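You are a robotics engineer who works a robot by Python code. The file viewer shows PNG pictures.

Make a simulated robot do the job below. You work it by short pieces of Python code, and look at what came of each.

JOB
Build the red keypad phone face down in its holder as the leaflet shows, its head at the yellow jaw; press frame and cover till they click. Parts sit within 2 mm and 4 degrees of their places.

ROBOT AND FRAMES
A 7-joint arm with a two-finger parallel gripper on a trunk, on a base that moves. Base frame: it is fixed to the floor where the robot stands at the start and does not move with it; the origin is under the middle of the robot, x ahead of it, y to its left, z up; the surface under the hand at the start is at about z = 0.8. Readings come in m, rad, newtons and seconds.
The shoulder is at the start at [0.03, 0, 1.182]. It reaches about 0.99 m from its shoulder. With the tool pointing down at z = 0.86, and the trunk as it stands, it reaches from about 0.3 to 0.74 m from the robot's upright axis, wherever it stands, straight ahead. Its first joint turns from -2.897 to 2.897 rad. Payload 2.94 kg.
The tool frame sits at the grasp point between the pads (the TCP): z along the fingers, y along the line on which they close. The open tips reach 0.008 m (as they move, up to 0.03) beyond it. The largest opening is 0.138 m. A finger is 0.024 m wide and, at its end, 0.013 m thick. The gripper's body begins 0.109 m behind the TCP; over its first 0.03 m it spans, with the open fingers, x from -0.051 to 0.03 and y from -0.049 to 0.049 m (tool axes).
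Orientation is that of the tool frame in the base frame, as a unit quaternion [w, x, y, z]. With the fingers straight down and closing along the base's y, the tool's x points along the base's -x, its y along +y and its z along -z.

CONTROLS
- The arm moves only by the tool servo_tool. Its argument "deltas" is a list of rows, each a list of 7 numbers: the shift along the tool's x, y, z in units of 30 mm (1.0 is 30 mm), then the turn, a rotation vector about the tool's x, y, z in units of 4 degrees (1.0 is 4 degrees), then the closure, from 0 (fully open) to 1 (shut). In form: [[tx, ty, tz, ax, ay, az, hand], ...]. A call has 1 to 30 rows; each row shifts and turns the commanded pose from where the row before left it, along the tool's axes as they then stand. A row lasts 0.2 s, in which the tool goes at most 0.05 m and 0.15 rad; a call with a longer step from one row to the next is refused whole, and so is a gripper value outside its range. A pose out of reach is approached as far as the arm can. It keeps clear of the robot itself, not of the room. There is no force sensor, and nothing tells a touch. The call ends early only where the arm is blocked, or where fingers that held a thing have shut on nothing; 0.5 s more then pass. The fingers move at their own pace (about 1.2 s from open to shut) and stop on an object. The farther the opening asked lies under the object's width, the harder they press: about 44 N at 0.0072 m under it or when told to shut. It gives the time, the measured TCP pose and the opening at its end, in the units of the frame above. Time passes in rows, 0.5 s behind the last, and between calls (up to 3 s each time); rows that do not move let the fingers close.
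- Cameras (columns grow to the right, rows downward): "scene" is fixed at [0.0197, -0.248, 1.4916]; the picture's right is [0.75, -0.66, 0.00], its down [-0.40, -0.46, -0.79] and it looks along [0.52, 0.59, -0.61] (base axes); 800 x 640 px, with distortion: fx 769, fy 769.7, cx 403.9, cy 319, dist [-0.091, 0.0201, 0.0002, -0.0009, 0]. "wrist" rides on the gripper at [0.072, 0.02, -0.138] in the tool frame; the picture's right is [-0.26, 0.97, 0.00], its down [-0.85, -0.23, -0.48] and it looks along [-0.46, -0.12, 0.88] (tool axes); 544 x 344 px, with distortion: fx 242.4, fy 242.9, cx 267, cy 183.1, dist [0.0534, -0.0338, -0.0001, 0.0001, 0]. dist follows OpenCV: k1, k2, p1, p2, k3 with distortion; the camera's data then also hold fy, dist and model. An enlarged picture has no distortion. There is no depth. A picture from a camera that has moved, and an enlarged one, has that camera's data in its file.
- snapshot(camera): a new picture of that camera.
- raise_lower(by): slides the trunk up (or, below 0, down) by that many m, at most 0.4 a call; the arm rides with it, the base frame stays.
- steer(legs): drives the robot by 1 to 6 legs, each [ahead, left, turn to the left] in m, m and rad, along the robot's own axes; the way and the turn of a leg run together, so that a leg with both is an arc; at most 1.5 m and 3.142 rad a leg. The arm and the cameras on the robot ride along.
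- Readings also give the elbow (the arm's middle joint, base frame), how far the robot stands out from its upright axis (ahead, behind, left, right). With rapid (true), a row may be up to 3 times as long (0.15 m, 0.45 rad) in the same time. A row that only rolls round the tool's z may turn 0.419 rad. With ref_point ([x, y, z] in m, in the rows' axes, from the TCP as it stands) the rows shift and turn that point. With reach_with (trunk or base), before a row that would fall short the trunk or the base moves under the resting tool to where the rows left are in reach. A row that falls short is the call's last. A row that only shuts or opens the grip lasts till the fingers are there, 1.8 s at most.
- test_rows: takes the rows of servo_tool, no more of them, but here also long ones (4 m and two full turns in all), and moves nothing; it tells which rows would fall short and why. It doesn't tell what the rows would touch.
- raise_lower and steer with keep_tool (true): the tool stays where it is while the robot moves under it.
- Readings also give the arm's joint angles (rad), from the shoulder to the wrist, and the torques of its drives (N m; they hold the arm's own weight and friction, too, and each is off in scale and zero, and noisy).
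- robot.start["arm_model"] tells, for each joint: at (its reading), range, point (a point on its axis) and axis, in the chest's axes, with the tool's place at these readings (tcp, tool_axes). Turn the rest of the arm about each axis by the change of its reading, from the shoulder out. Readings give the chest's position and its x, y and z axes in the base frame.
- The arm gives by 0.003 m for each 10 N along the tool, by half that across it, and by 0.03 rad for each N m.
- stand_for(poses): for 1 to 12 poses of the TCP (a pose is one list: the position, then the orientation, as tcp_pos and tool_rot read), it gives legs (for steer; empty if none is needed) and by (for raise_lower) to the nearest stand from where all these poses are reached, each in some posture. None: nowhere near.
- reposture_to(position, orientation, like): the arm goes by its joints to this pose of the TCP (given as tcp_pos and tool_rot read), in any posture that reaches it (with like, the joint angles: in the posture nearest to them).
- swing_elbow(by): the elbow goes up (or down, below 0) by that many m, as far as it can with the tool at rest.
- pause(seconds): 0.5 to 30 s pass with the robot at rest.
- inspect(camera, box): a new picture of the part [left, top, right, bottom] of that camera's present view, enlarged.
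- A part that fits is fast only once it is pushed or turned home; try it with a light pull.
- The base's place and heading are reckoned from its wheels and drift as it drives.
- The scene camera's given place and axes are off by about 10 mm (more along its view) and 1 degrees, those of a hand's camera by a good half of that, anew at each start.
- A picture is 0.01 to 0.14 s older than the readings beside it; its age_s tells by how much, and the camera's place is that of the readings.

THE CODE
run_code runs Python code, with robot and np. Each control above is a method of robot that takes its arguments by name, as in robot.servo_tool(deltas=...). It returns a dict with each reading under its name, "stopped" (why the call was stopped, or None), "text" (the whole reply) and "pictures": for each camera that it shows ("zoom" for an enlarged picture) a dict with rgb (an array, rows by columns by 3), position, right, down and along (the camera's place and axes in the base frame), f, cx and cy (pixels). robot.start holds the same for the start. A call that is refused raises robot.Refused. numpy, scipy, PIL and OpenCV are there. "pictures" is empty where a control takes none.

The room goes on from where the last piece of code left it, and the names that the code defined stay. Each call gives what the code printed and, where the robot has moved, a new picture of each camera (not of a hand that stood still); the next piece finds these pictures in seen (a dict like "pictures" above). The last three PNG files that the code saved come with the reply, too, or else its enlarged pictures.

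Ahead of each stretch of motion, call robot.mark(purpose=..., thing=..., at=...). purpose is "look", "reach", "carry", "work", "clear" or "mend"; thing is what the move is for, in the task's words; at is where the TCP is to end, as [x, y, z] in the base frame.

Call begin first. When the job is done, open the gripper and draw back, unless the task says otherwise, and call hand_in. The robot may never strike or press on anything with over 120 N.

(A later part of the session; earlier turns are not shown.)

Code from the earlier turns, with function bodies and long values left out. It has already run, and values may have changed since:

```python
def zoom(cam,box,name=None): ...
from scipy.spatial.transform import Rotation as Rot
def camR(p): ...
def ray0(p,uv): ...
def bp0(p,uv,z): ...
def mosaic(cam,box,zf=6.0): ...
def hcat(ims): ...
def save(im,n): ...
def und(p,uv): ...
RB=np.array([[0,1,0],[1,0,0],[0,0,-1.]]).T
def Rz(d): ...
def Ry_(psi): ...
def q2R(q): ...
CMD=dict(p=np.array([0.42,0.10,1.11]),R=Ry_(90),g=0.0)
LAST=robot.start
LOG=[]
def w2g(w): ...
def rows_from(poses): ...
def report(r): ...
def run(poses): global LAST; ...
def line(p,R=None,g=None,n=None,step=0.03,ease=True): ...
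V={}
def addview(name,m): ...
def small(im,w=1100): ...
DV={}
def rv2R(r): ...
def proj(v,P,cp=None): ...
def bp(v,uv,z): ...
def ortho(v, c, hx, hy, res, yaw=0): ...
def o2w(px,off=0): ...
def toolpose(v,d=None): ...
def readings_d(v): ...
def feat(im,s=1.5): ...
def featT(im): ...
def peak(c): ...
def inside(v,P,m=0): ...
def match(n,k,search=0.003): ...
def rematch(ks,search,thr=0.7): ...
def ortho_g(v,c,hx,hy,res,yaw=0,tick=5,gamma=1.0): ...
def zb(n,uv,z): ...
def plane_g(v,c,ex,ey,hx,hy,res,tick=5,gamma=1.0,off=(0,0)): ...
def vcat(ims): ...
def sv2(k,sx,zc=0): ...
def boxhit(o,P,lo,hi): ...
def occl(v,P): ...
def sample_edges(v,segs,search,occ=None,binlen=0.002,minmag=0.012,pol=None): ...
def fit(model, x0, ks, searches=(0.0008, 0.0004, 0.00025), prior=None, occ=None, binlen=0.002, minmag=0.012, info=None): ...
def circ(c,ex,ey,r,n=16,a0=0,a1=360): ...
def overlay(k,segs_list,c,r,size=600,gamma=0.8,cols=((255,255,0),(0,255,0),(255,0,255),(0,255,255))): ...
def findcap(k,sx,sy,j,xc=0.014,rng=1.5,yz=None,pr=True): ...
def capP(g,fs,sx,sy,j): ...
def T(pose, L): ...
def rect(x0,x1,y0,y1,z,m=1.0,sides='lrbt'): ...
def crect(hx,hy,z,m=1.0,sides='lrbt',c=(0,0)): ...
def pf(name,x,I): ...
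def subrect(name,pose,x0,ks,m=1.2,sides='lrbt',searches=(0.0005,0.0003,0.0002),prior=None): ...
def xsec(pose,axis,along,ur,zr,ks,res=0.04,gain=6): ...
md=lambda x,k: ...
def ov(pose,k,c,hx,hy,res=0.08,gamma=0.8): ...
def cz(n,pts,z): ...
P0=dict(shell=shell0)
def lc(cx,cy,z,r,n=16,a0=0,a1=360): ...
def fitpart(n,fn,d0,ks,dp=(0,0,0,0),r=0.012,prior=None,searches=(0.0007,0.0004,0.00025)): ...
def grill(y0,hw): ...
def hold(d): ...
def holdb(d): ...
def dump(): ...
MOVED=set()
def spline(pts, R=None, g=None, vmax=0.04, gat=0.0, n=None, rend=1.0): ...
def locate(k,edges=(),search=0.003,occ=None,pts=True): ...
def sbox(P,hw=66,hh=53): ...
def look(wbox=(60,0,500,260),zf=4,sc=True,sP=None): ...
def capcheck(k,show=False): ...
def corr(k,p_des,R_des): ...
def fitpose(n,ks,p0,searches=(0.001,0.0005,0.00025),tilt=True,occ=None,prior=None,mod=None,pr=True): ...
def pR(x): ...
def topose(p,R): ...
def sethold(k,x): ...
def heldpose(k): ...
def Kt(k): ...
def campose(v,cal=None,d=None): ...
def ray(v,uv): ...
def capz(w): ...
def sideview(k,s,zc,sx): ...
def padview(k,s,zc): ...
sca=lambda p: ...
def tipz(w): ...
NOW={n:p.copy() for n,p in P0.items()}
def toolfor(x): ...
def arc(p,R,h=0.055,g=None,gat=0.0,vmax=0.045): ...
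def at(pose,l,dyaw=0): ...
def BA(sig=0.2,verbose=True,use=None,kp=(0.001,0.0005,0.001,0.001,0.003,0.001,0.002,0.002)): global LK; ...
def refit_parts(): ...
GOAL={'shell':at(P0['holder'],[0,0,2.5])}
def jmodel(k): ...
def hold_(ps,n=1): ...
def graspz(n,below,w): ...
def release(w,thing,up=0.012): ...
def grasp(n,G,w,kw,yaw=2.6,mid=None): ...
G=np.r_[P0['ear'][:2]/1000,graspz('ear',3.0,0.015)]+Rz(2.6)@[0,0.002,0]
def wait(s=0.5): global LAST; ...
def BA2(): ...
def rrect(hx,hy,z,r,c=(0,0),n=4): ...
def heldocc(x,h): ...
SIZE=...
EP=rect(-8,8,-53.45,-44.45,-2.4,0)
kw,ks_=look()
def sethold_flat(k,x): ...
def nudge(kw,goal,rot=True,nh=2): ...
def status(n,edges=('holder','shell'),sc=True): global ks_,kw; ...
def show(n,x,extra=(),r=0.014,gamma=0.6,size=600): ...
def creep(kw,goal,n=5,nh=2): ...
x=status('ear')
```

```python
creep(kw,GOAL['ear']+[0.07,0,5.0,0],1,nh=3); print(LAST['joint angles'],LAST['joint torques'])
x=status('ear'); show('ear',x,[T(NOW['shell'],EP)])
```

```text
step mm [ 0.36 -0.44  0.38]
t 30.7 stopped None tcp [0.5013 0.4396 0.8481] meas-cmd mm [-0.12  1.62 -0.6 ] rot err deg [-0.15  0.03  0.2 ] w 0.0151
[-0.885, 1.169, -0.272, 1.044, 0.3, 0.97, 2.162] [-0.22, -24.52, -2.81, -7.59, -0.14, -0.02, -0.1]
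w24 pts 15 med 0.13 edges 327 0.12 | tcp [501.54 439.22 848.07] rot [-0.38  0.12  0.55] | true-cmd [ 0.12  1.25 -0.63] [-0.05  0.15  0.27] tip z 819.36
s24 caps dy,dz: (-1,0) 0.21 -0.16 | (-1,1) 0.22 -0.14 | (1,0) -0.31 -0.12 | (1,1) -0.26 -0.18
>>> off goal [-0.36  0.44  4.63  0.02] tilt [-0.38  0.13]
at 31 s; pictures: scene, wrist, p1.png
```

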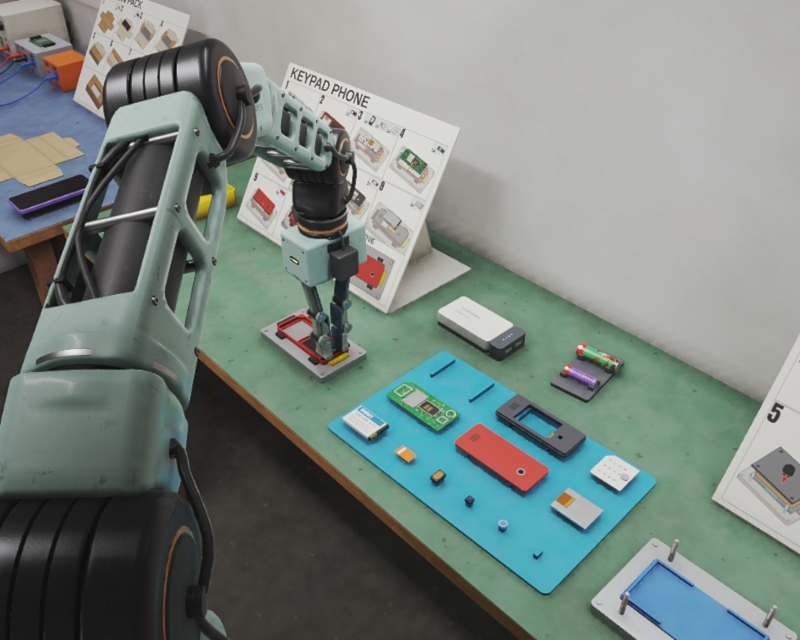

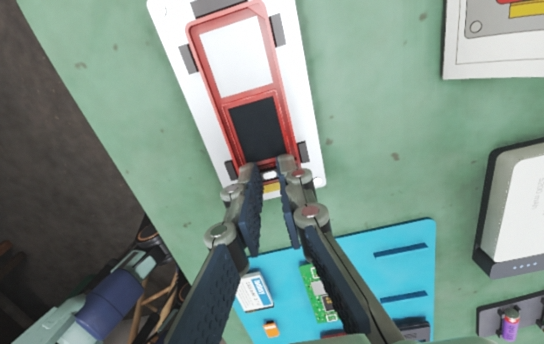

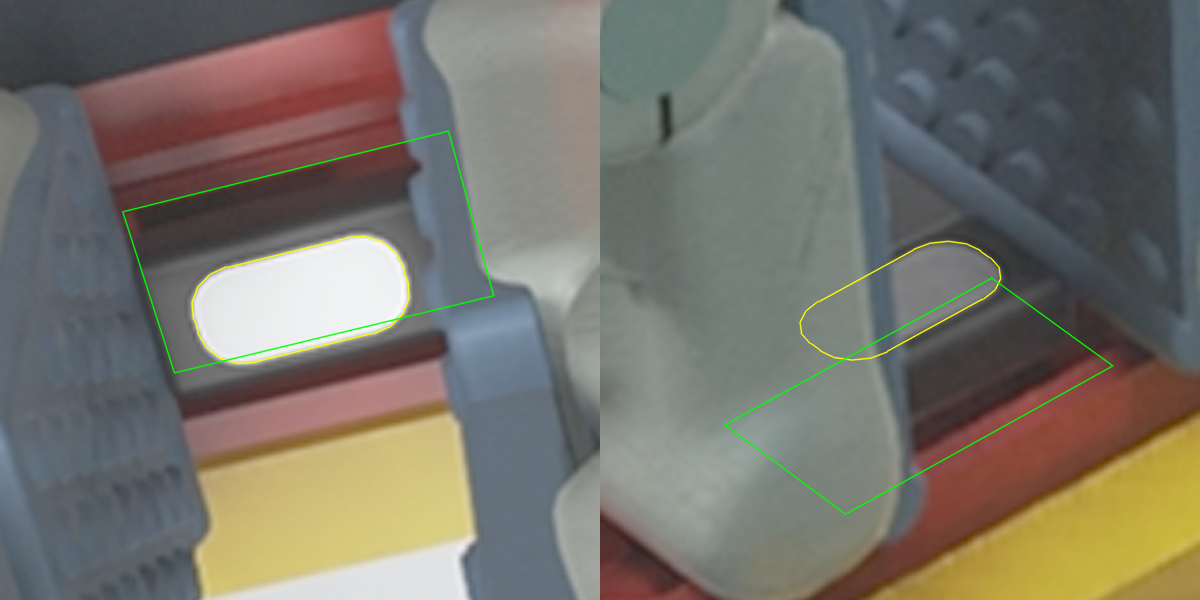

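```python
prev=None
for i,l in enumerate(LOG):
    st=i+1; k='w%d'%st
    if k not in V or st not in DV: continue
    v=V[k]; p,R=toolpose(v); c=np.r_[v['cmd'][0]*1000,np.degrees(Rot.from_matrix(v['cmd'][1]@RB.T).as_rotvec())]; t=np.r_[p*1000,np.degrees(Rot.from_matrix(R@RB.T).as_rotvec())]
    a,b=readings_d(v)
    print(st,l['r']['time'],'dcmd',None if prev is None else (c-prev[0]).round(2),'dtrue',None if prev is None else (t-prev[1]).round(2),'err',(t-c).round(2))
    print('      camread-true',((a-DV[st])[:3]*1000).round(2),np.degrees((a-DV[st])[3:]).round(2),'read-true',((b-DV[st])[:3]*1000).round(2),np.degrees((b-DV[st])[3:]).round(2),'tau',l['r']['joint torques'],l['r']['elbow'],l['r']['chest position'])
    prev=(c,t)
save(small(V[ks_]['rgb'],100),'p1.png')
```

```text
1 2.3 dcmd None dtrue None err [ 0.34 -0.22 -1.79  0.19 -0.08 -0.2 ]
      camread-true [ 0.97  1.22 -0.13] [ 0.04 -0.08  0.04] read-true [0.36 0.42 0.19] [ 0.01 -0.09 -0.1 ] tau [0.34, -18.03, -1.17, -8.19, -0.12, 0.05, -0.15] [0.2138, 0.0911, 1.4811] [-0.0004, -0.0003, 1.1822]
2 4.6 dcmd [ 72.  75. -95.   0.   0. -42.] dtrue [ 71.6   75.1  -93.03  -0.3    0.22 -41.89] err [-0.06 -0.13  0.18 -0.1   0.14 -0.09]
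      camread-true [1.06 1.68 0.74] [0.05 0.03 0.13] read-true [ 1.46 -1.07  0.02] [ 0.02 -0.06  0.07] tau [0.07, -22.69, -2.34, -7.51, -0.06, -0.09, -0.14] [0.2807, 0.1668, 1.3839] [0.0, -0.0002, 1.1822]
3 6.2 dcmd [ 33.    17.6  -87.     0.     0.    -1.35] dtrue [ 32.96  18.19 -87.18   0.15   0.03  -0.99] err [-0.09  0.46  0.01  0.05  0.17  0.27]
      camread-true [ 1.37  1.76 -0.13] [0.01 0.   0.01] read-true [ 0.49  0.14 -1.81] [ 0.03  0.07 -0.  ] tau [-0.16, -24.73, -2.32, -7.47, -0.09, -0.1, -0.15] [0.3202, 0.1808, 1.3018] [-0.0001, -0.0002, 1.1822]
4 7.9 dcmd [  0.16  -0.49 -10.84  -0.07  -0.18  -0.33] dtrue [ -0.52  -0.7  -10.65  -0.29  -0.44  -0.48] err [-0.77  0.26  0.2  -0.16 -0.1   0.12]
      camread-true [ 2.9   0.93 -1.37] [ 0.02 -0.02  0.07] read-true [-0.48 -0.17 -0.96] [ 0.07 -0.05 -0.01] tau [-0.5, -24.71, -2.74, -7.17, -0.17, 0.01, -0.07] [0.3199, 0.1834, 1.2933] [-0.0001, -0.0002, 1.1822]
5 10.4 dcmd [-104.75  203.91    8.89   -0.14   -0.17   -1.39] dtrue [-104.7   204.2     8.67    0.15    0.05   -1.48] err [-0.73  0.55 -0.02  0.13  0.12  0.04]
      camread-true [ 1.19  3.05 -0.85] [-0.03  0.02 -0.02] read-true [ 0.32  0.03 -0.33] [-0.08  0.06 -0.15] tau [-0.02, -25.8, -2.27, -7.69, -0.12, -0.1, -0.13] [0.2554, 0.2732, 1.2565] [-0.0001, -0.0002, 1.1822]
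6 11.3 dcmd [ 0.69 -0.47 -7.57 -0.12 -0.18 -0.05] dtrue [ 1.15 -0.72 -7.71 -0.12  0.   -0.03] err [-0.27  0.29 -0.17  0.12  0.3   0.05]
      camread-true [0.55 3.06 0.64] [ 0.08 -0.08 -0.03] read-true [-0.53  0.96 -0.61] [-0.04 -0.02 -0.12] tau [-0.55, -25.43, -2.76, -7.7, -0.23, -0.33, -0.08] [0.2547, 0.2704, 1.252] [0.0, -0.0002, 1.1821]
7 12.0 dcmd [0. 0. 0. 0. 0. 0.] dtrue [ 0.37  0.44  0.   -0.01 -0.06  0.01] err [ 0.1   0.73 -0.16  0.11  0.24  0.07]
      camread-true [0.59 3.03 0.62] [ 0.1  -0.07 -0.03] read-true [-0.5   1.01 -0.61] [-0.03  0.04 -0.13] tau [-0.15, -25.13, -2.6, -8.25, -0.2, 0.03, -0.06] [0.2542, 0.2742, 1.2498] [-0.0001, -0.0002, 1.1821]
8 15.8 dcmd [ -40.15 -461.4     5.25    0.33    0.52    1.73] dtrue [ -39.48 -461.91    4.93    0.23    0.42    1.66] err [ 0.77  0.22 -0.48  0.01  0.13  0.01]
      camread-true [0.55 1.52 0.97] [ 0.01 -0.01  0.06] read-true [-0.23  0.32 -0.35] [-0.09  0.11 -0.01] tau [-0.73, -17.3, -1.9, -4.34, -0.12, -0.11, -0.05] [0.2896, 0.0499, 1.4241] [0.0, -0.0002, 1.1822]
9 17.7 dcmd [-1.16  1.84 -7.51  0.02 -0.15 -0.  ] dtrue [-2.15  1.03 -6.91 -0.06  0.01 -0.02] err [-0.23 -0.59  0.11 -0.08  0.29 -0.01]
      camread-true [ 1.15  2.06 -0.01] [ 0.06 -0.04  0.07] read-true [-0.67 -0.51  0.57] [-0.03  0.11  0.01] tau [0.16, -17.36, -1.78, -4.53, -0.19, -0.01, -0.14] [0.2945, 0.0515, 1.4226] [-0.0001, -0.0002, 1.1821]
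10 18.2 dcmd [0. 0. 0. 0. 0. 0.] dtrue [ 0.03 -0.26 -0.01  0.02  0.04 -0.01] err [-0.2  -0.84  0.11 -0.06  0.32 -0.03]
      camread-true [ 1.11  2.15 -0.02] [ 0.05 -0.07  0.08] read-true [-0.6  -0.35  0.57] [-0.05  0.07  0.02] tau [-0.26, -17.49, -1.84, -4.45, -0.17, -0.01, -0.1] [0.2945, 0.0515, 1.4226] [-0.0001, -0.0002, 1.1821]
17 21.5 dcmd [0. 0. 0. 0. 0. 0.] dtrue [ 0.03 -0.06 -0.01 -0.   -0.02  0.01] err [-0.16 -0.9   0.1  -0.06  0.31 -0.01]
      camread-true [1.08 2.3  0.  ] [ 0.05 -0.05  0.07] read-true [-0.64 -0.29  0.59] [-0.04  0.09  0.01] tau [-0.15, -17.52, -1.78, -4.37, -0.15, -0.05, -0.09] [0.2945, 0.0515, 1.4226] [-0.0001, -0.0002, 1.1821]
18 25.0 dcmd [ 42.16 412.83   9.58  -0.06   0.31  -2.3 ] dtrue [ 44.58 416.27  10.03   0.34   0.02  -2.04] err [2.25 2.53 0.54 0.33 0.02 0.25]
      camread-true [1.69 2.44 0.87] [-0.    0.05  0.06] read-true [ 0.99 -0.06 -0.14] [-0.05  0.06  0.02] tau [-0.1, -24.99, -2.5, -7.42, -0.08, -0.13, -0.14] [0.2576, 0.2593, 1.2913] [-0.0002, -0.0002, 1.182]
19 26.0 dcmd [0. 0. 0. 0. 0. 0.] dtrue [-0.   -0.1   0.07  0.    0.01  0.  ] err [2.25 2.43 0.61 0.33 0.03 0.25]
      camread-true [1.71 2.48 0.87] [0.01 0.04 0.06] read-true [ 0.99 -0.06 -0.12] [-0.06  0.06  0.02] tau [-0.19, -24.38, -2.71, -7.69, -0.13, -0.02, -0.1] [0.2576, 0.2593, 1.2913] [-0.0001, -0.0002, 1.182]
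20 26.7 dcmd [-2.37 -2.65 -1.97 -0.3  -0.18 -0.02] dtrue [-3.35 -2.77 -1.5  -0.7  -0.06 -0.  ] err [ 1.27  2.31  1.08 -0.06  0.15  0.27]
      camread-true [1.5  2.22 1.05] [-0.02  0.    0.04] read-true [-0.26  1.61  0.18] [-0.09 -0.12 -0.06] tau [0.15, -24.4, -2.56, -7.73, -0.15, 0.02, -0.14] [0.2535, 0.2599, 1.2946] [0.0, -0.0002, 1.182]
21 27.4 dcmd [ 1.03  0.3  -1.27  0.    0.    0.  ] dtrue [ 0.86 -0.68 -1.83  0.02 -0.   -0.  ] err [ 1.1   1.33  0.52 -0.04  0.15  0.26]
      camread-true [ 3.03  2.12 -0.58] [ 0.01 -0.01  0.02] read-true [-0.02 -0.   -0.18] [-0.11 -0.12 -0.06] tau [-0.36, -24.64, -2.74, -7.37, -0.18, -0.07, -0.09] [0.2552, 0.2605, 1.2923] [-0.0001, -0.0002, 1.182]
22 28.9 dcmd [0.17 0.97 0.36 0.   0.   0.  ] dtrue [-0.09  0.   -0.03 -0.01 -0.    0.  ] err [ 0.83  0.36  0.13 -0.06  0.15  0.27]
      camread-true [ 3.02  2.1  -0.54] [ 0.02 -0.01  0.02] read-true [-0.03 -0.01 -0.15] [-0.09 -0.12 -0.06] tau [-0.27, -24.41, -2.82, -7.5, -0.16, -0.04, -0.12] [0.2552, 0.2605, 1.2923] [-0.0001, -0.0002, 1.182]
23 29.8 dcmd [0.26 0.98 0.39 0.   0.   0.  ] dtrue [-0.03  1.42  0.01  0.01 -0.   -0.  ] err [ 0.54  0.8  -0.25 -0.05  0.15  0.27]
      camread-true [ 0.78  2.39 -0.51] [0.06 0.02 0.08] read-true [-0.3   0.38  0.04] [-0.1  -0.12 -0.06] tau [-0.22, -24.54, -2.71, -7.45, -0.15, -0.06, -0.13] [0.2557, 0.258, 1.292] [-0.0001, -0.0002, 1.182]
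24 30.7 dcmd [ 0.36 -0.44  0.38  0.    0.    0.  ] dtrue [-0.06 -0.    0.01  0.    0.01  0.  ] err [ 0.12  1.25 -0.63 -0.05  0.15  0.27]
      camread-true [ 0.82  2.39 -0.51] [0.06 0.02 0.08] read-true [-0.24  0.38  0.03] [-0.1  -0.12 -0.06] tau [-0.22, -24.52, -2.81, -7.59, -0.14, -0.02, -0.1] [0.2557, 0.258, 1.292] [-0.0001, -0.0002, 1.182]
at 31 s; pictures: p1.png
```

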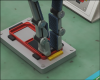

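```python
p=CMD['p']+np.array([-0.36,0.44,0])/1000; R=rv2R(np.radians([-0.85,-0.85,0]))@CMD['R']
r=run(hold_([(p,R,CMD['g'])],3)); print(LAST['joint angles'],LAST['joint torques'])
x=status('ear'); show('ear',x,[T(NOW['shell'],EP)])
```

```text
t 31.6 stopped None tcp [0.5012 0.4397 0.8481] meas-cmd mm [ 0.14  1.28 -0.6 ] rot err deg [0.13 0.31 0.2 ] w 0.0151
[-0.899, 1.169, -0.283, 1.045, 0.293, 0.967, 2.176] [-0.21, -24.5, -2.91, -7.66, -0.18, -0.04, -0.12]
w25 pts 15 med 0.21 edges 326 0.14 | tcp [501.43 439.3  848.06] rot [-1.06 -0.62  0.54] | true-cmd [ 0.38  0.88 -0.63] [0.12 0.26 0.26] tip z 819.36
s25 caps dy,dz: (-1,0) 0.18 -0.00 | (-1,1) 0.19 -0.06 | (1,0) -0.28 -0.01 | (1,1) -0.23 -0.11
>>> off goal [-0.12  0.22  4.63  0.01] tilt [-1.07 -0.61]
at 32 s; pictures: scene, wrist, p1.png
```

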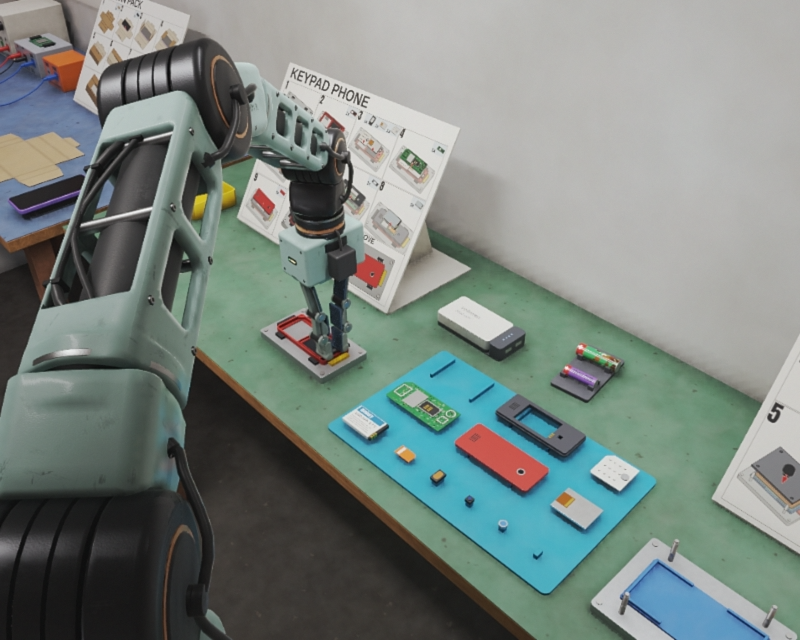

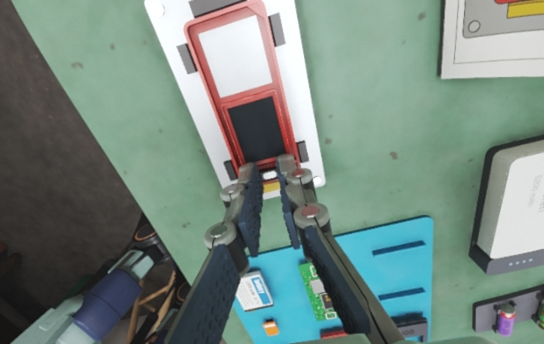

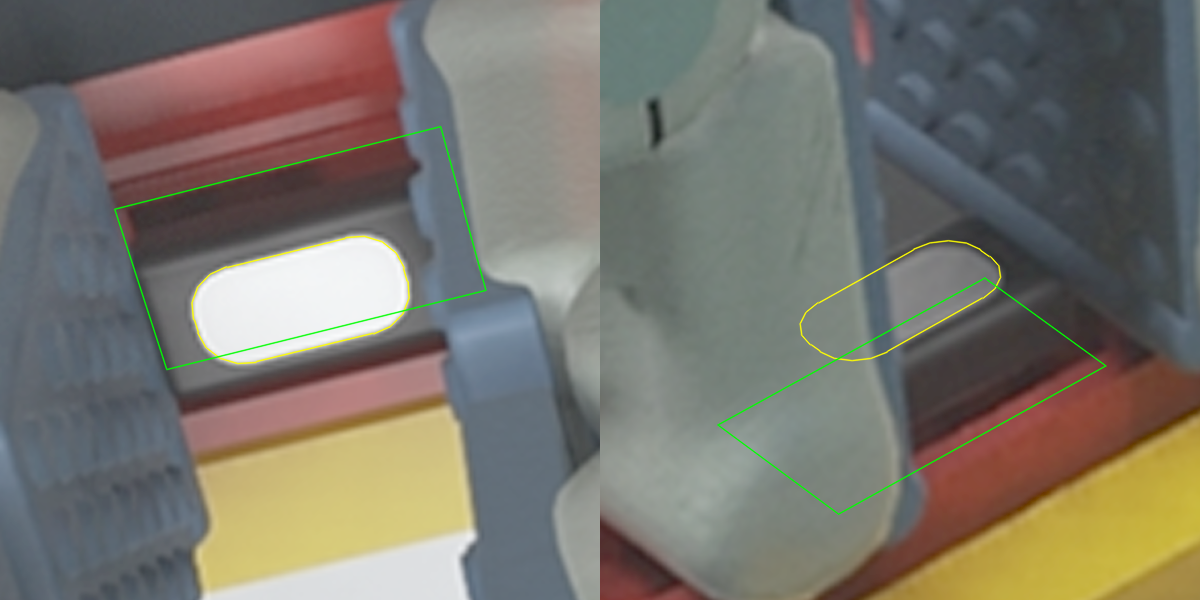

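```python
x=fitpose('ear',[kw,ks_],heldpose(kw),(0.0005,0.0003,0.0002)); print('direct off goal',(x[:4]-GOAL['ear']).round(2))
if np.abs(x[:2]-GOAL['ear'][:2]).max()<0.33:
    release(0.0195,'earpiece'); print(LAST['joint torques'])
    x=status('ear')
    x=fitpose('ear',[kw,ks_],GOAL['ear'],(0.0009,0.0004,0.0002),prior=[3,3,.3,5,.5,.5]); print('off goal',(x[:4]-GOAL['ear']).round(2))
    show('ear',x,[T(NOW['shell'],EP)])
```

```text
ear [501.71 438.19 822.09   0.87  -1.42   1.31] sd [0.03 0.04 0.07 0.81 0.72 1.16] {'w25': 20, 's25': 10} med 0.06 inl 1.0
direct off goal [-0.12  0.17  4.54 -0.17]
t 32.2 stopped None tcp [0.5013 0.4397 0.8484] meas-cmd mm [ 0.24  1.28 -0.3 ] rot err deg [0.13 0.31 0.2 ] w 0.0197
[-0.25, -24.07, -2.75, -7.48, -0.15, 0.01, -0.11]
w26 pts 15 med 1.69 edges 302 0.21 | tcp [502.17 439.26 848.24] rot [-1.01 -0.4   0.53] | true-cmd [ 1.11  0.84 -0.46] [0.17 0.48 0.25] tip z 819.13
s26 caps dy,dz: (-1,0) -0.71 -0.02 | (-1,1) -0.82 -0.09 | (1,0) -0.77 -0.21 | (1,1) -0.94 -0.30
>>> off goal [0.51 0.2  4.81 0.  ] tilt [-1.01 -0.39]
ear [501.63 438.18 817.64   0.67  -0.23  -0.13] sd [0.02 0.02 0.04 0.49 0.42 0.43] {'w26': 26, 's26': 11} med 0.06 inl 0.89
off goal [-0.2   0.17  0.09 -0.37]
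at 32 s; pictures: scene, wrist, p1.png
```

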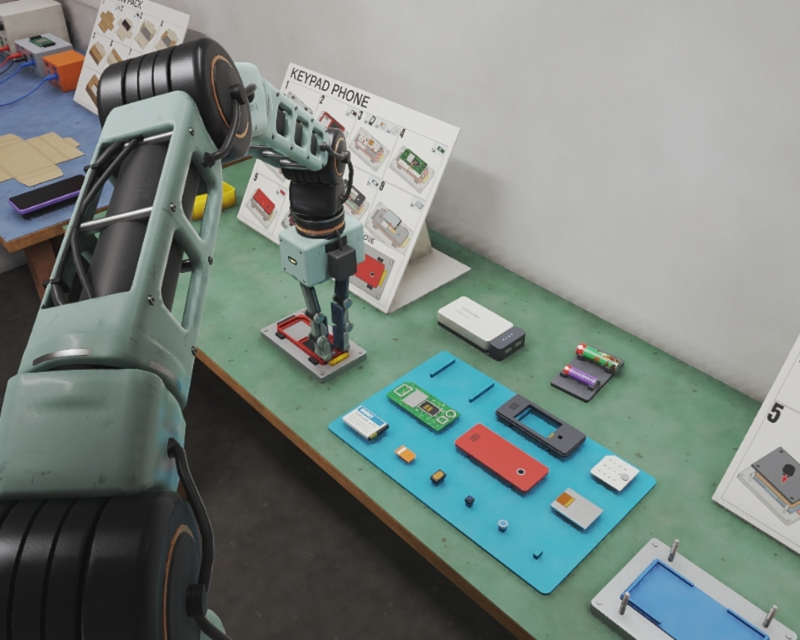

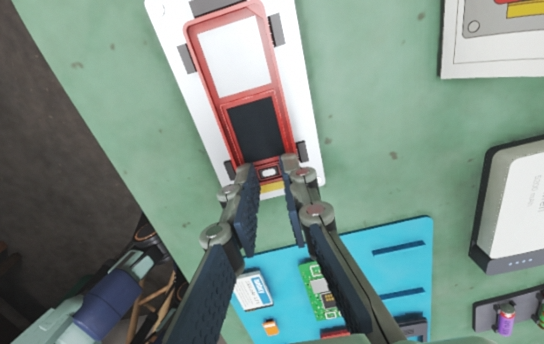

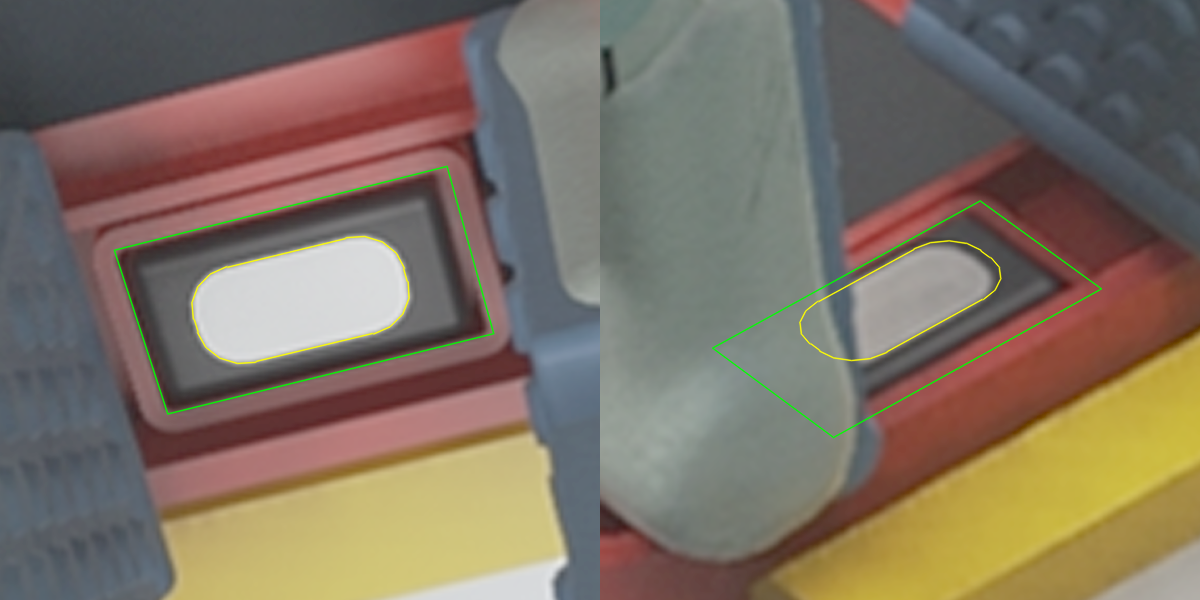

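```python
def rel(a,b):
    d=(np.array(a[:3])-np.array(b[:3]))@Rz(b[3]); return np.r_[d,a[3]-b[3]].round(2)
def refit(n,ks,occ=None,mod=None,searches=(0.001,0.0005,0.00025)):
    x=fitpose(n,ks,NOW[n],searches,prior=[3,3,.001,3,.001,.001],occ=occ,mod=mod,pr=False); print(n,'now',x[:4].round(2),'moved',(x[:4]-NOW[n][:4]).round(2)); NOW[n]=x[:4].copy()
locate(kw,['holder']); capcheck(ks_); fitpose('shell',[kw,ks_],NOW['shell']+[-.5,0,0,0]); refit('shell',[kw,ks_]); locate(kw,['holder','shell'])
GOAL['ear']=at(NOW['shell'],[0,-48.95,-1.4])
x=fitpose('ear',[kw,ks_],GOAL['ear'],(0.0006,0.0004,0.0002)); print('in shell',rel(x,NOW['shell'])); NOW['ear']=x[:4]
print('shell in holder',rel(NOW['shell'],NOW['holder']))
show('ear',x,[T(NOW['shell'],EP)])
```

```text
w26 pts 15 med 0.13 edges 44 0.09 | tcp [501.5  439.35 848.32] rot [-1.08 -0.63  0.55] | true-cmd [ 0.45  0.94 -0.38] [0.11 0.25 0.26] tip z 819.2
s26 caps dy,dz: (-1,0) 0.04 0.11 | (-1,1) 0.14 0.04 | (1,0) -0.01 0.09 | (1,1) 0.03 0.04
shell [500.37 487.01 818.97   0.95   0.02  -0.  ] sd [0.   0.01 0.01 0.01 0.01 0.03] {'w26': 379, 's26': 225} med 0.1 inl 0.95
shell now [500.37 487.01 818.95   0.95] moved [-0.57  0.06  0.   -0.09]
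w26 pts 15 med 0.13 edges 324 0.11 | tcp [501.51 439.35 848.32] rot [-1.08 -0.62  0.54] | true-cmd [ 0.46  0.94 -0.37] [0.11 0.26 0.26] tip z 819.21
ear [501.07 438.18 817.6    0.59  -0.53  -0.1 ] sd [0.02 0.02 0.05 0.58 0.66 0.77] {'w26': 26, 's26': 12} med 0.04 inl 1.0
in shell [ -0.11 -48.83  -1.36  -0.36]
shell in holder [-0.15  0.37  2.52 -0.09]
at 32 s; pictures: p1.png
```

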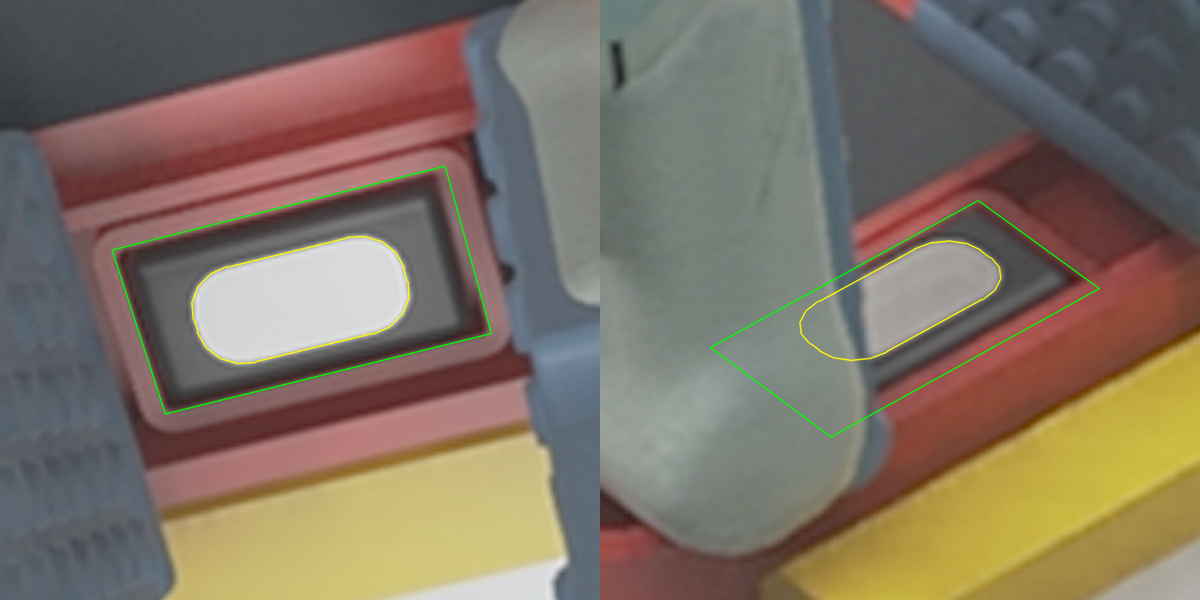

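```python
def tipz(w): return (capz(w)+37.7)/1000
def lastD(): return DV[max(DV)]
def approach(n,thing,below,w,wopen,edges,dy=0.0,hover=0.008,h=0.045,comp=0.5):
    global G,kw,ks_
    G=np.r_[P0[n][:2]/1000,graspz(n,below,w)]+Rz(2.6)@[0,dy/1000,0]
    robot.mark(purpose='reach',thing=thing,at=[float(t) for t in G])
    d=lastD()*comp
    r=run(hold_(arc(G+[0,0,hover]-d[:3],rv2R(-d[3:])@Ry_(2.6),h=h,g=w2g(wopen),gat=0.15),2))
    kw,ks_=look(); locate(kw,edges); capcheck(kw); capcheck(ks_); print('off grasp',((toolpose(V[kw])[0]-G)*1000).round(2))
    show(n,NOW[n],r=max(0.03,SIZE[n][1]/900))
dump()
approach('lcd','display',2.7,0.036,0.046,['lcd','key','vib'])
```

```text
t 35.7 stopped None tcp [0.5379 0.0332 0.8496] meas-cmd mm [-0.15  0.86  0.36] rot err deg [-0.02  0.05 -0.36] w 0.0453
w27 pts 6 med 0.12 edges 232 0.14 | tcp [538.32  33.76 849.6 ] rot [-0.16 -0.08  2.25] | true-cmd [0.27 1.43 0.36] [-0.11  0.05 -0.22] tip z 819.51
w27 caps dy,dz: (-1,0) -0.25 -0.01 | (-1,1) -0.27 -0.02 | (1,0) 0.24 -0.03 | (1,1) 0.25 0.00
s27 caps dy,dz: (-1,0) -0.21 -0.02 | (-1,1) -0.34 0.11 | (1,0) 0.23 -0.13 | (1,1) 0.20 -0.02
off grasp [0.04 0.96 8.55]
at 36 s; pictures: scene, wrist, p1.png
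```

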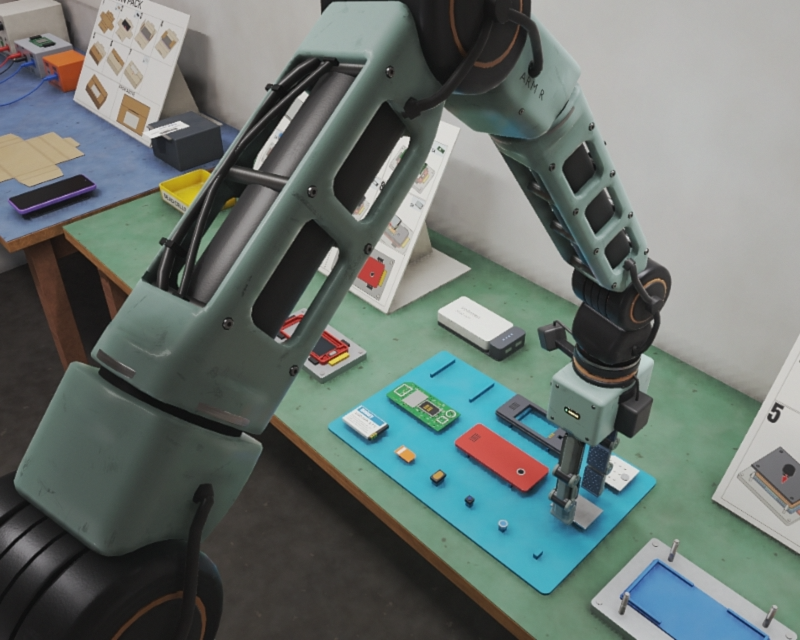

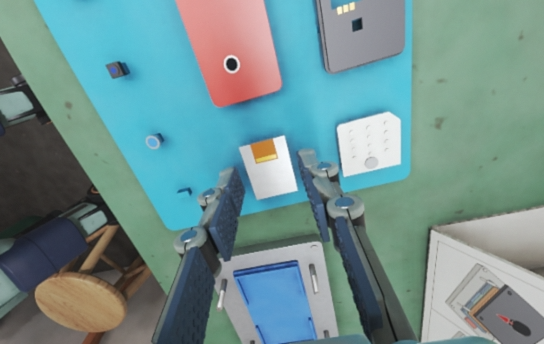

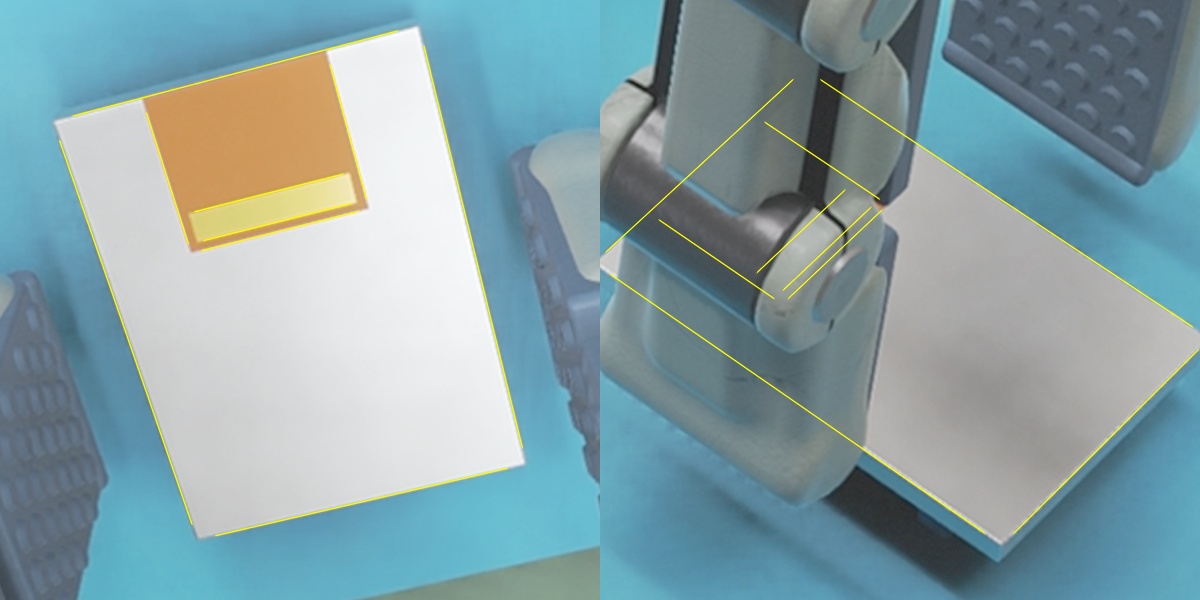

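```python
def step(d,nrows=1,nh=2,drot=None):
    p0=CMD['p'].copy(); R0=CMD['R'].copy(); d=np.array(d,float)/1000; rv=np.zeros(3) if drot is None else np.radians(drot)
    print('step',(d*1000).round(2),np.degrees(rv).round(2))
    r=run(hold_([(p0+d*(i+1)/nrows,rv2R(rv*(i+1)/nrows)@R0,CMD['g']) for i in range(nrows)],nh)); print('tau',r['joint torques']); return r
def where(edges,sc=True):
    global kw,ks_
    kw,ks_=look(sc=sc); st=V[kw]['stop']; prev=max(s for s in DV if s<st)
    if np.linalg.norm(CMD['p']-V['w%d'%prev]['cmd'][0])<0.02: DV[st]=DV[prev].copy()
    p,R=locate(kw,list(edges))
    if sc: capcheck(ks_)
    return p,R
def close(w,mid=None):
    p,R=CMD['p'].copy(),CMD['R'].copy()
    return run(([] if mid is None else [(p,R,w2g(mid))])+[(p,R,w2g(w))])
step([0,0,-8.55],2)
p,R=where(['lcd','key','vib']); d=(p-G)*1000; print('off grasp',d.round(2))
if abs(d[0])<1.2 and -0.9<d[2]<0.6:
    close(0.0325); MOVED.add('lcd'); where(['key','vib'])
    x=fitpose('lcd',[kw,ks_],NOW['lcd']+[d[0],0,0,0]); sethold(kw,x); show('lcd',x,r=0.035)
```

```text
step [ 0.    0.   -8.55] [0. 0. 0.]
t 36.6 stopped None tcp [0.5384 0.0339 0.8405] meas-cmd mm [ 0.35  1.56 -0.19] rot err deg [-0.02  0.05 -0.36] w 0.0453
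tau [-0.12, -20.45, -2.12, -5.33, -0.11, -0.11, -0.15]
w28 pts 6 med 0.13 edges 232 0.13 | tcp [537.78  33.78 840.65] rot [-0.22 -0.04  2.23] | true-cmd [-0.27  1.44 -0.04] [-0.16  0.08 -0.24] tip z 810.56
s28 caps dy,dz: (-1,0) -0.20 0.20 | (-1,1) -0.20 0.36 | (1,0) 0.31 0.13 | (1,1) 0.44 0.38
off grasp [-0.5   0.97 -0.4 ]
t 37.7 stopped None tcp [0.5384 0.0341 0.8405] meas-cmd mm [ 0.35  1.76 -0.19] rot err deg [-0.11  0.12  0.12] w 0.0362
w29 pts 5 med 0.14 edges 118 0.13 | tcp [537.77  33.88 840.62] rot [-0.16 -0.07  2.53] | true-cmd [-0.28  1.55 -0.07] [-0.11  0.06  0.06] tip z 810.52
s29 caps dy,dz: (-1,0) 0.43 -0.09 | (-1,1) 0.46 -0.05 | (1,0) -0.41 -0.10 | (1,1) -0.33 -0.03
lcd [537.93  32.83 814.14   2.67   0.25   1.44] sd [0.01 0.01 0.02 0.03 0.05 0.07] {'w29': 107, 's29': 35} med 0.11 inl 0.96
in hand: offset (x,y,z like base) mm [  0.08  -0.99 -26.48] top above tips 3.62 rot [0.42 1.5  0.14]
at 38 s; pictures: scene, wrist, p1.png
```

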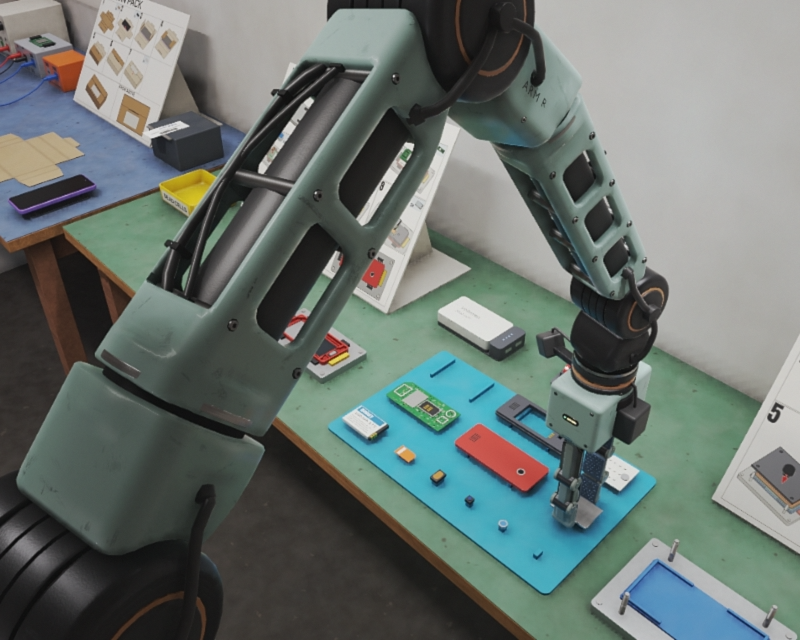

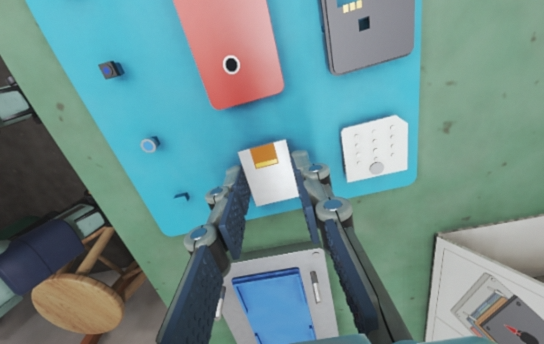

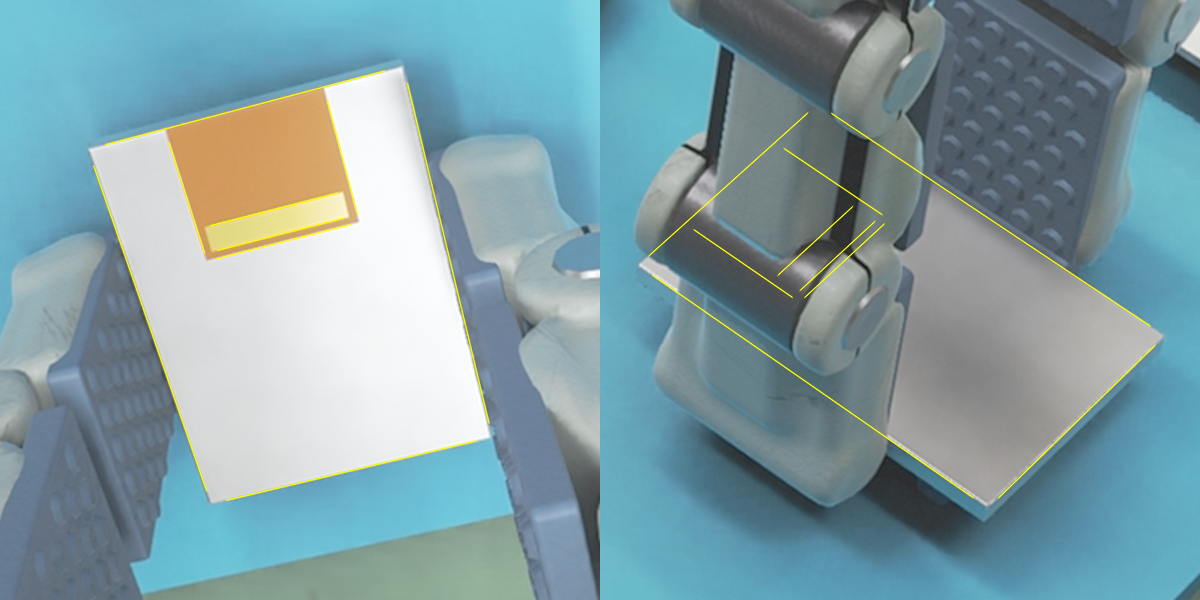

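```python
def carry(n,thing,dz,h=0.045,off=(0,0),bias=(0.5,1.0,0.0)):
    global kw,ks_
    robot.mark(purpose='carry',thing=thing,at=[float(t) for t in toolfor(GOAL[n]+[0,0,dz-3,0])[0]])
    p,R=toolfor(GOAL[n]+[off[0],off[1],dz,0])
    r=run(hold_(arc(p-np.array(bias)/1000,R,h=h),2)); print('tau',r['joint torques'])
    kw,ks_=look(); locate(kw,['holder']); capcheck(ks_)
sethold_flat(kw,x)
GOAL['lcd']=at(NOW['shell'],[0,-17,-2.72])
carry('lcd','display',10.3)
xh=heldpose(kw); refit('shell',[kw,ks_],occ=heldocc(xh,SIZE['lcd'])); locate(kw,['holder','shell'],occ=heldocc(xh,SIZE['lcd'])); GOAL['lcd']=at(NOW['shell'],[0,-17,-2.72])
x=fitpose('lcd',[kw,ks_],xh+[0,0,0,0,.4,1.5]); sethold_flat(kw,x); print('off goal',(x[:4]-GOAL['lcd']).round(2))
LP=rect(-18.5,18.5,-42,8,-2.4,0); show('lcd',x,[T(NOW['shell'],LP)],r=0.036,size=700)
```

```text
in hand: offset (x,y,z like base) mm [  0.08  -0.99 -26.48] top above tips 3.62 rot [0.42 1.5  0.14]
t 41.4 stopped None tcp [0.4987 0.47   0.8529] meas-cmd mm [-1.36  0.   -0.11] rot err deg [-0.  0. -0.] w 0.0362
tau [-0.01, -25.63, -2.51, -7.66, -0.06, -0.12, -0.15]
w30 pts 12 med 0.21 edges 60 0.1 | tcp [499.08 469.98 853.04] rot [-0.02  0.01  0.98] | true-cmd [-0.98 -0.02  0.02] [-0.02  0.01  0.16] tip z 822.94
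s30 caps dy,dz: (-1,0) 0.35 -0.05 | (-1,1) 0.40 -0.02 | (1,0) -0.34 -0.02 | (1,1) -0.34 0.04
shell now [500.34 487.04 818.95   0.96] moved [-0.03  0.02  0.    0.01]
w30 pts 12 med 0.24 edges 254 0.11 | tcp [499.09 469.99 853.05] rot [-0.02  0.01  0.98] | true-cmd [-0.97 -0.01  0.03] [-0.02  0.01  0.16] tip z 822.95
lcd [499.14 468.98 826.55   1.04   0.43   1.75] sd [0.01 0.01 0.01 0.03 0.04 0.07] {'w30': 107, 's30': 74} med 0.12 inl 0.97
in hand: offset (x,y,z like base) mm [  0.04  -1.   -26.5 ] top above tips 3.6 rot [0.45 1.74 0.06]
off goal [-1.49 -1.06 10.32  0.08]
at 41 s; pictures: scene, wrist, p1.png
```

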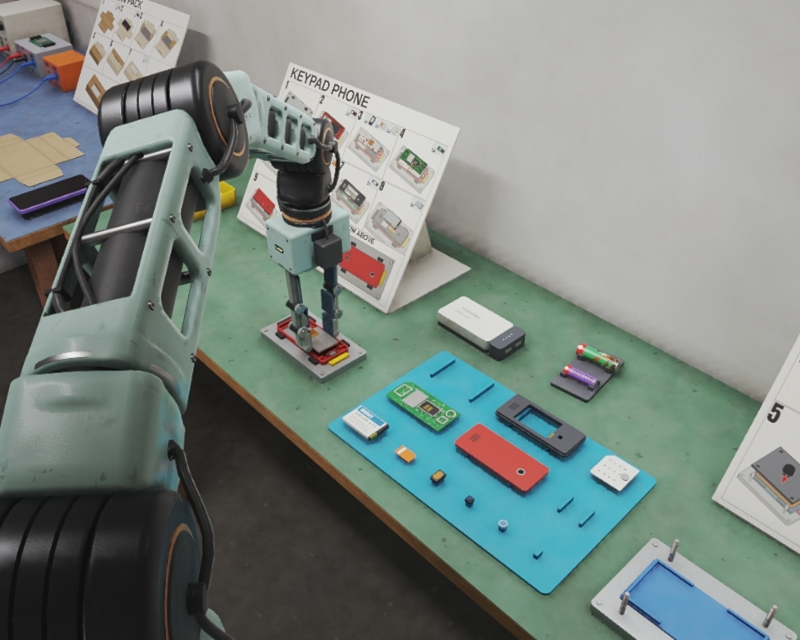

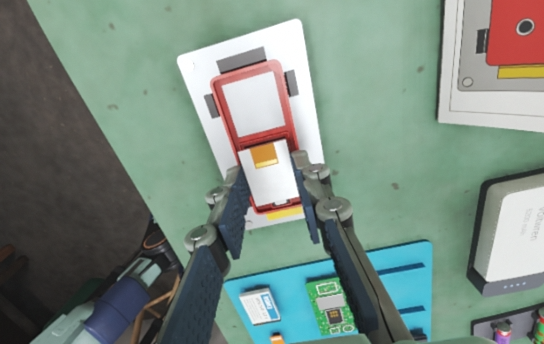

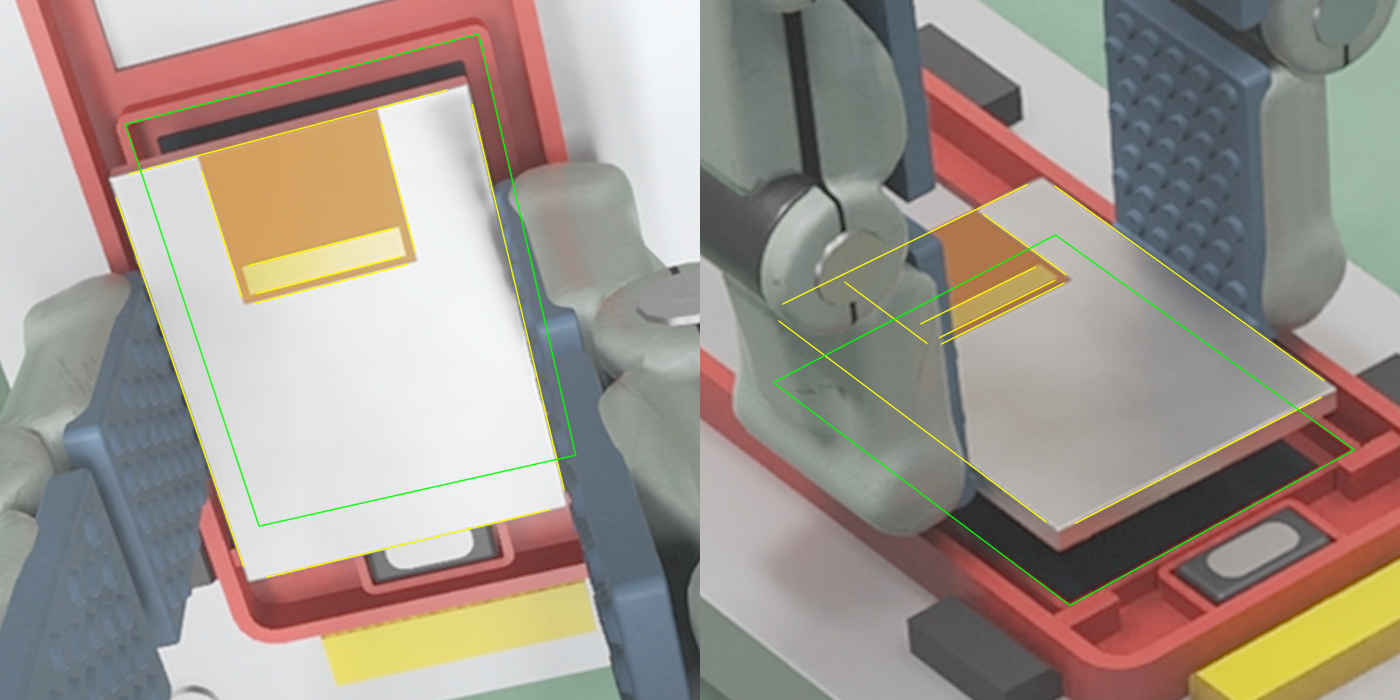

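```python
def status(n,edges=('holder','shell'),sc=True,occ=True):
    global kw,ks_
    kw,ks_=look(sc=sc)
    st=V[kw]['stop']; prev=max(s for s in DV if s<st)
    if np.linalg.norm(CMD['p']-V['w%d'%prev]['cmd'][0])<0.02: DV[st]=DV[prev].copy()
    locate(kw,list(edges),occ=heldocc(heldpose(kw),np.array(SIZE[n])+0.7) if occ else None)
    if sc: capcheck(ks_)
    x=heldpose(kw); d=x[:4]-GOAL[n][:4]; print('>>> off goal',d.round(2),'tilt',x[4:].round(2)); return x
step([1.45,1.05,-3.0],7)
x=status('lcd'); show('lcd',x,[T(NOW['shell'],LP)],r=0.036,size=400)
```

```text
step [ 1.45  1.05 -3.  ] [0. 0. 0.]
t 43.3 stopped None tcp [0.503  0.4715 0.8505] meas-cmd mm [1.49 0.45 0.49] rot err deg [-0.  0. -0.] w 0.0362
tau [-0.33, -25.78, -2.7, -7.61, -0.13, -0.07, -0.14]
w31 pts 12 med 0.21 edges 240 0.13 | tcp [501.93 471.33 850.51] rot [-0.03 -0.01  0.98] | true-cmd [0.42 0.28 0.49] [-0.03 -0.01  0.16] tip z 820.41
s31 caps dy,dz: (-1,0) 0.37 -0.03 | (-1,1) 0.41 0.06 | (1,0) -0.35 -0.00 | (1,1) -0.37 0.05
>>> off goal [1.36 0.28 7.78 0.07] tilt [-0.03 -0.01]
at 43 s; pictures: scene, wrist, p1.png
```

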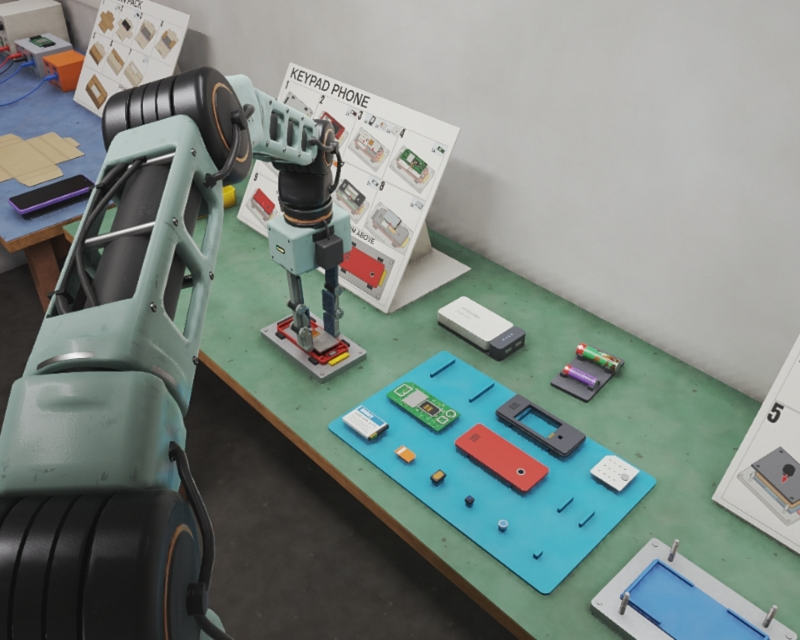

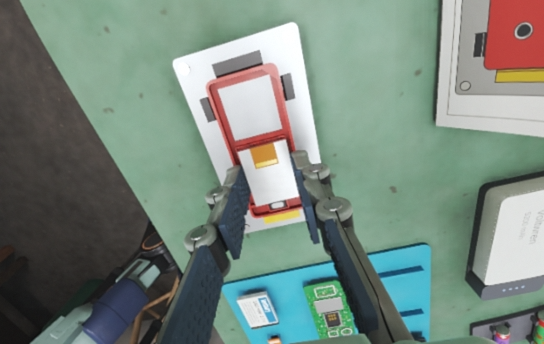

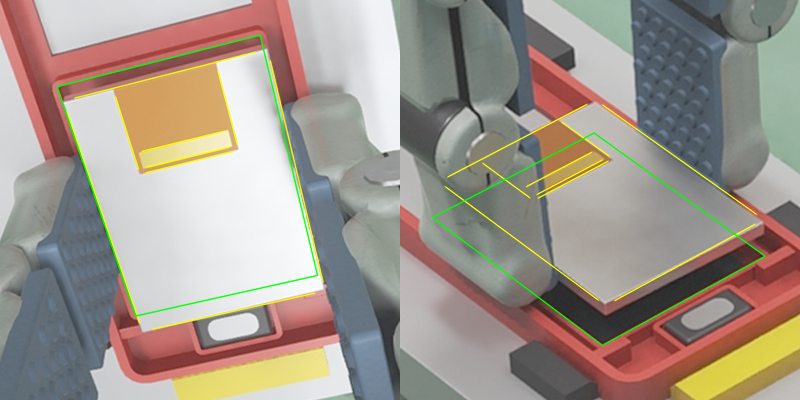

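```python
EM=np.array([0.1,0.5,0.05])
def aimstep(n,dz,rho=0.65,off=(0,0),nrows=1,drot=None):
    x=heldpose(kw); e=DV[V[kw]['stop']][:3]*1000
    d=GOAL[n][:3]+[off[0],off[1],dz]-x[:3]+(1-rho)*(e-EM)
    if drot is not None: d=d-np.cross(np.radians(drot),x[:3]-toolpose(V[kw])[0]*1000)
    return step(d,nrows,nh=3,drot=drot)
aimstep('lcd',7.15,off=(0.04,0))
x=status('lcd'); show('lcd',x,[T(NOW['shell'],LP)],r=0.036,size=400)
```

```text
step [-1.21 -0.35 -0.47] [0. 0. 0.]
t 44.2 stopped None tcp [0.5003 0.4705 0.8479] meas-cmd mm [-0.   -0.2  -1.64] rot err deg [-0.  0. -0.] w 0.0362
tau [-0.17, -25.19, -2.79, -7.94, -0.16, -0.05, -0.1]
w32 pts 12 med 0.21 edges 238 0.11 | tcp [500.44 471.28 849.48] rot [-0.03  0.01  0.98] | true-cmd [ 0.14  0.59 -0.06] [-0.03  0.01  0.16] tip z 819.38
s32 caps dy,dz: (-1,0) 0.35 -0.02 | (-1,1) 0.36 -0.01 | (1,0) -0.35 -0.01 | (1,1) -0.37 0.04
>>> off goal [-0.14  0.23  6.75  0.08] tilt [-0.03  0.01]
at 44 s; pictures: scene, wrist, p1.png
```

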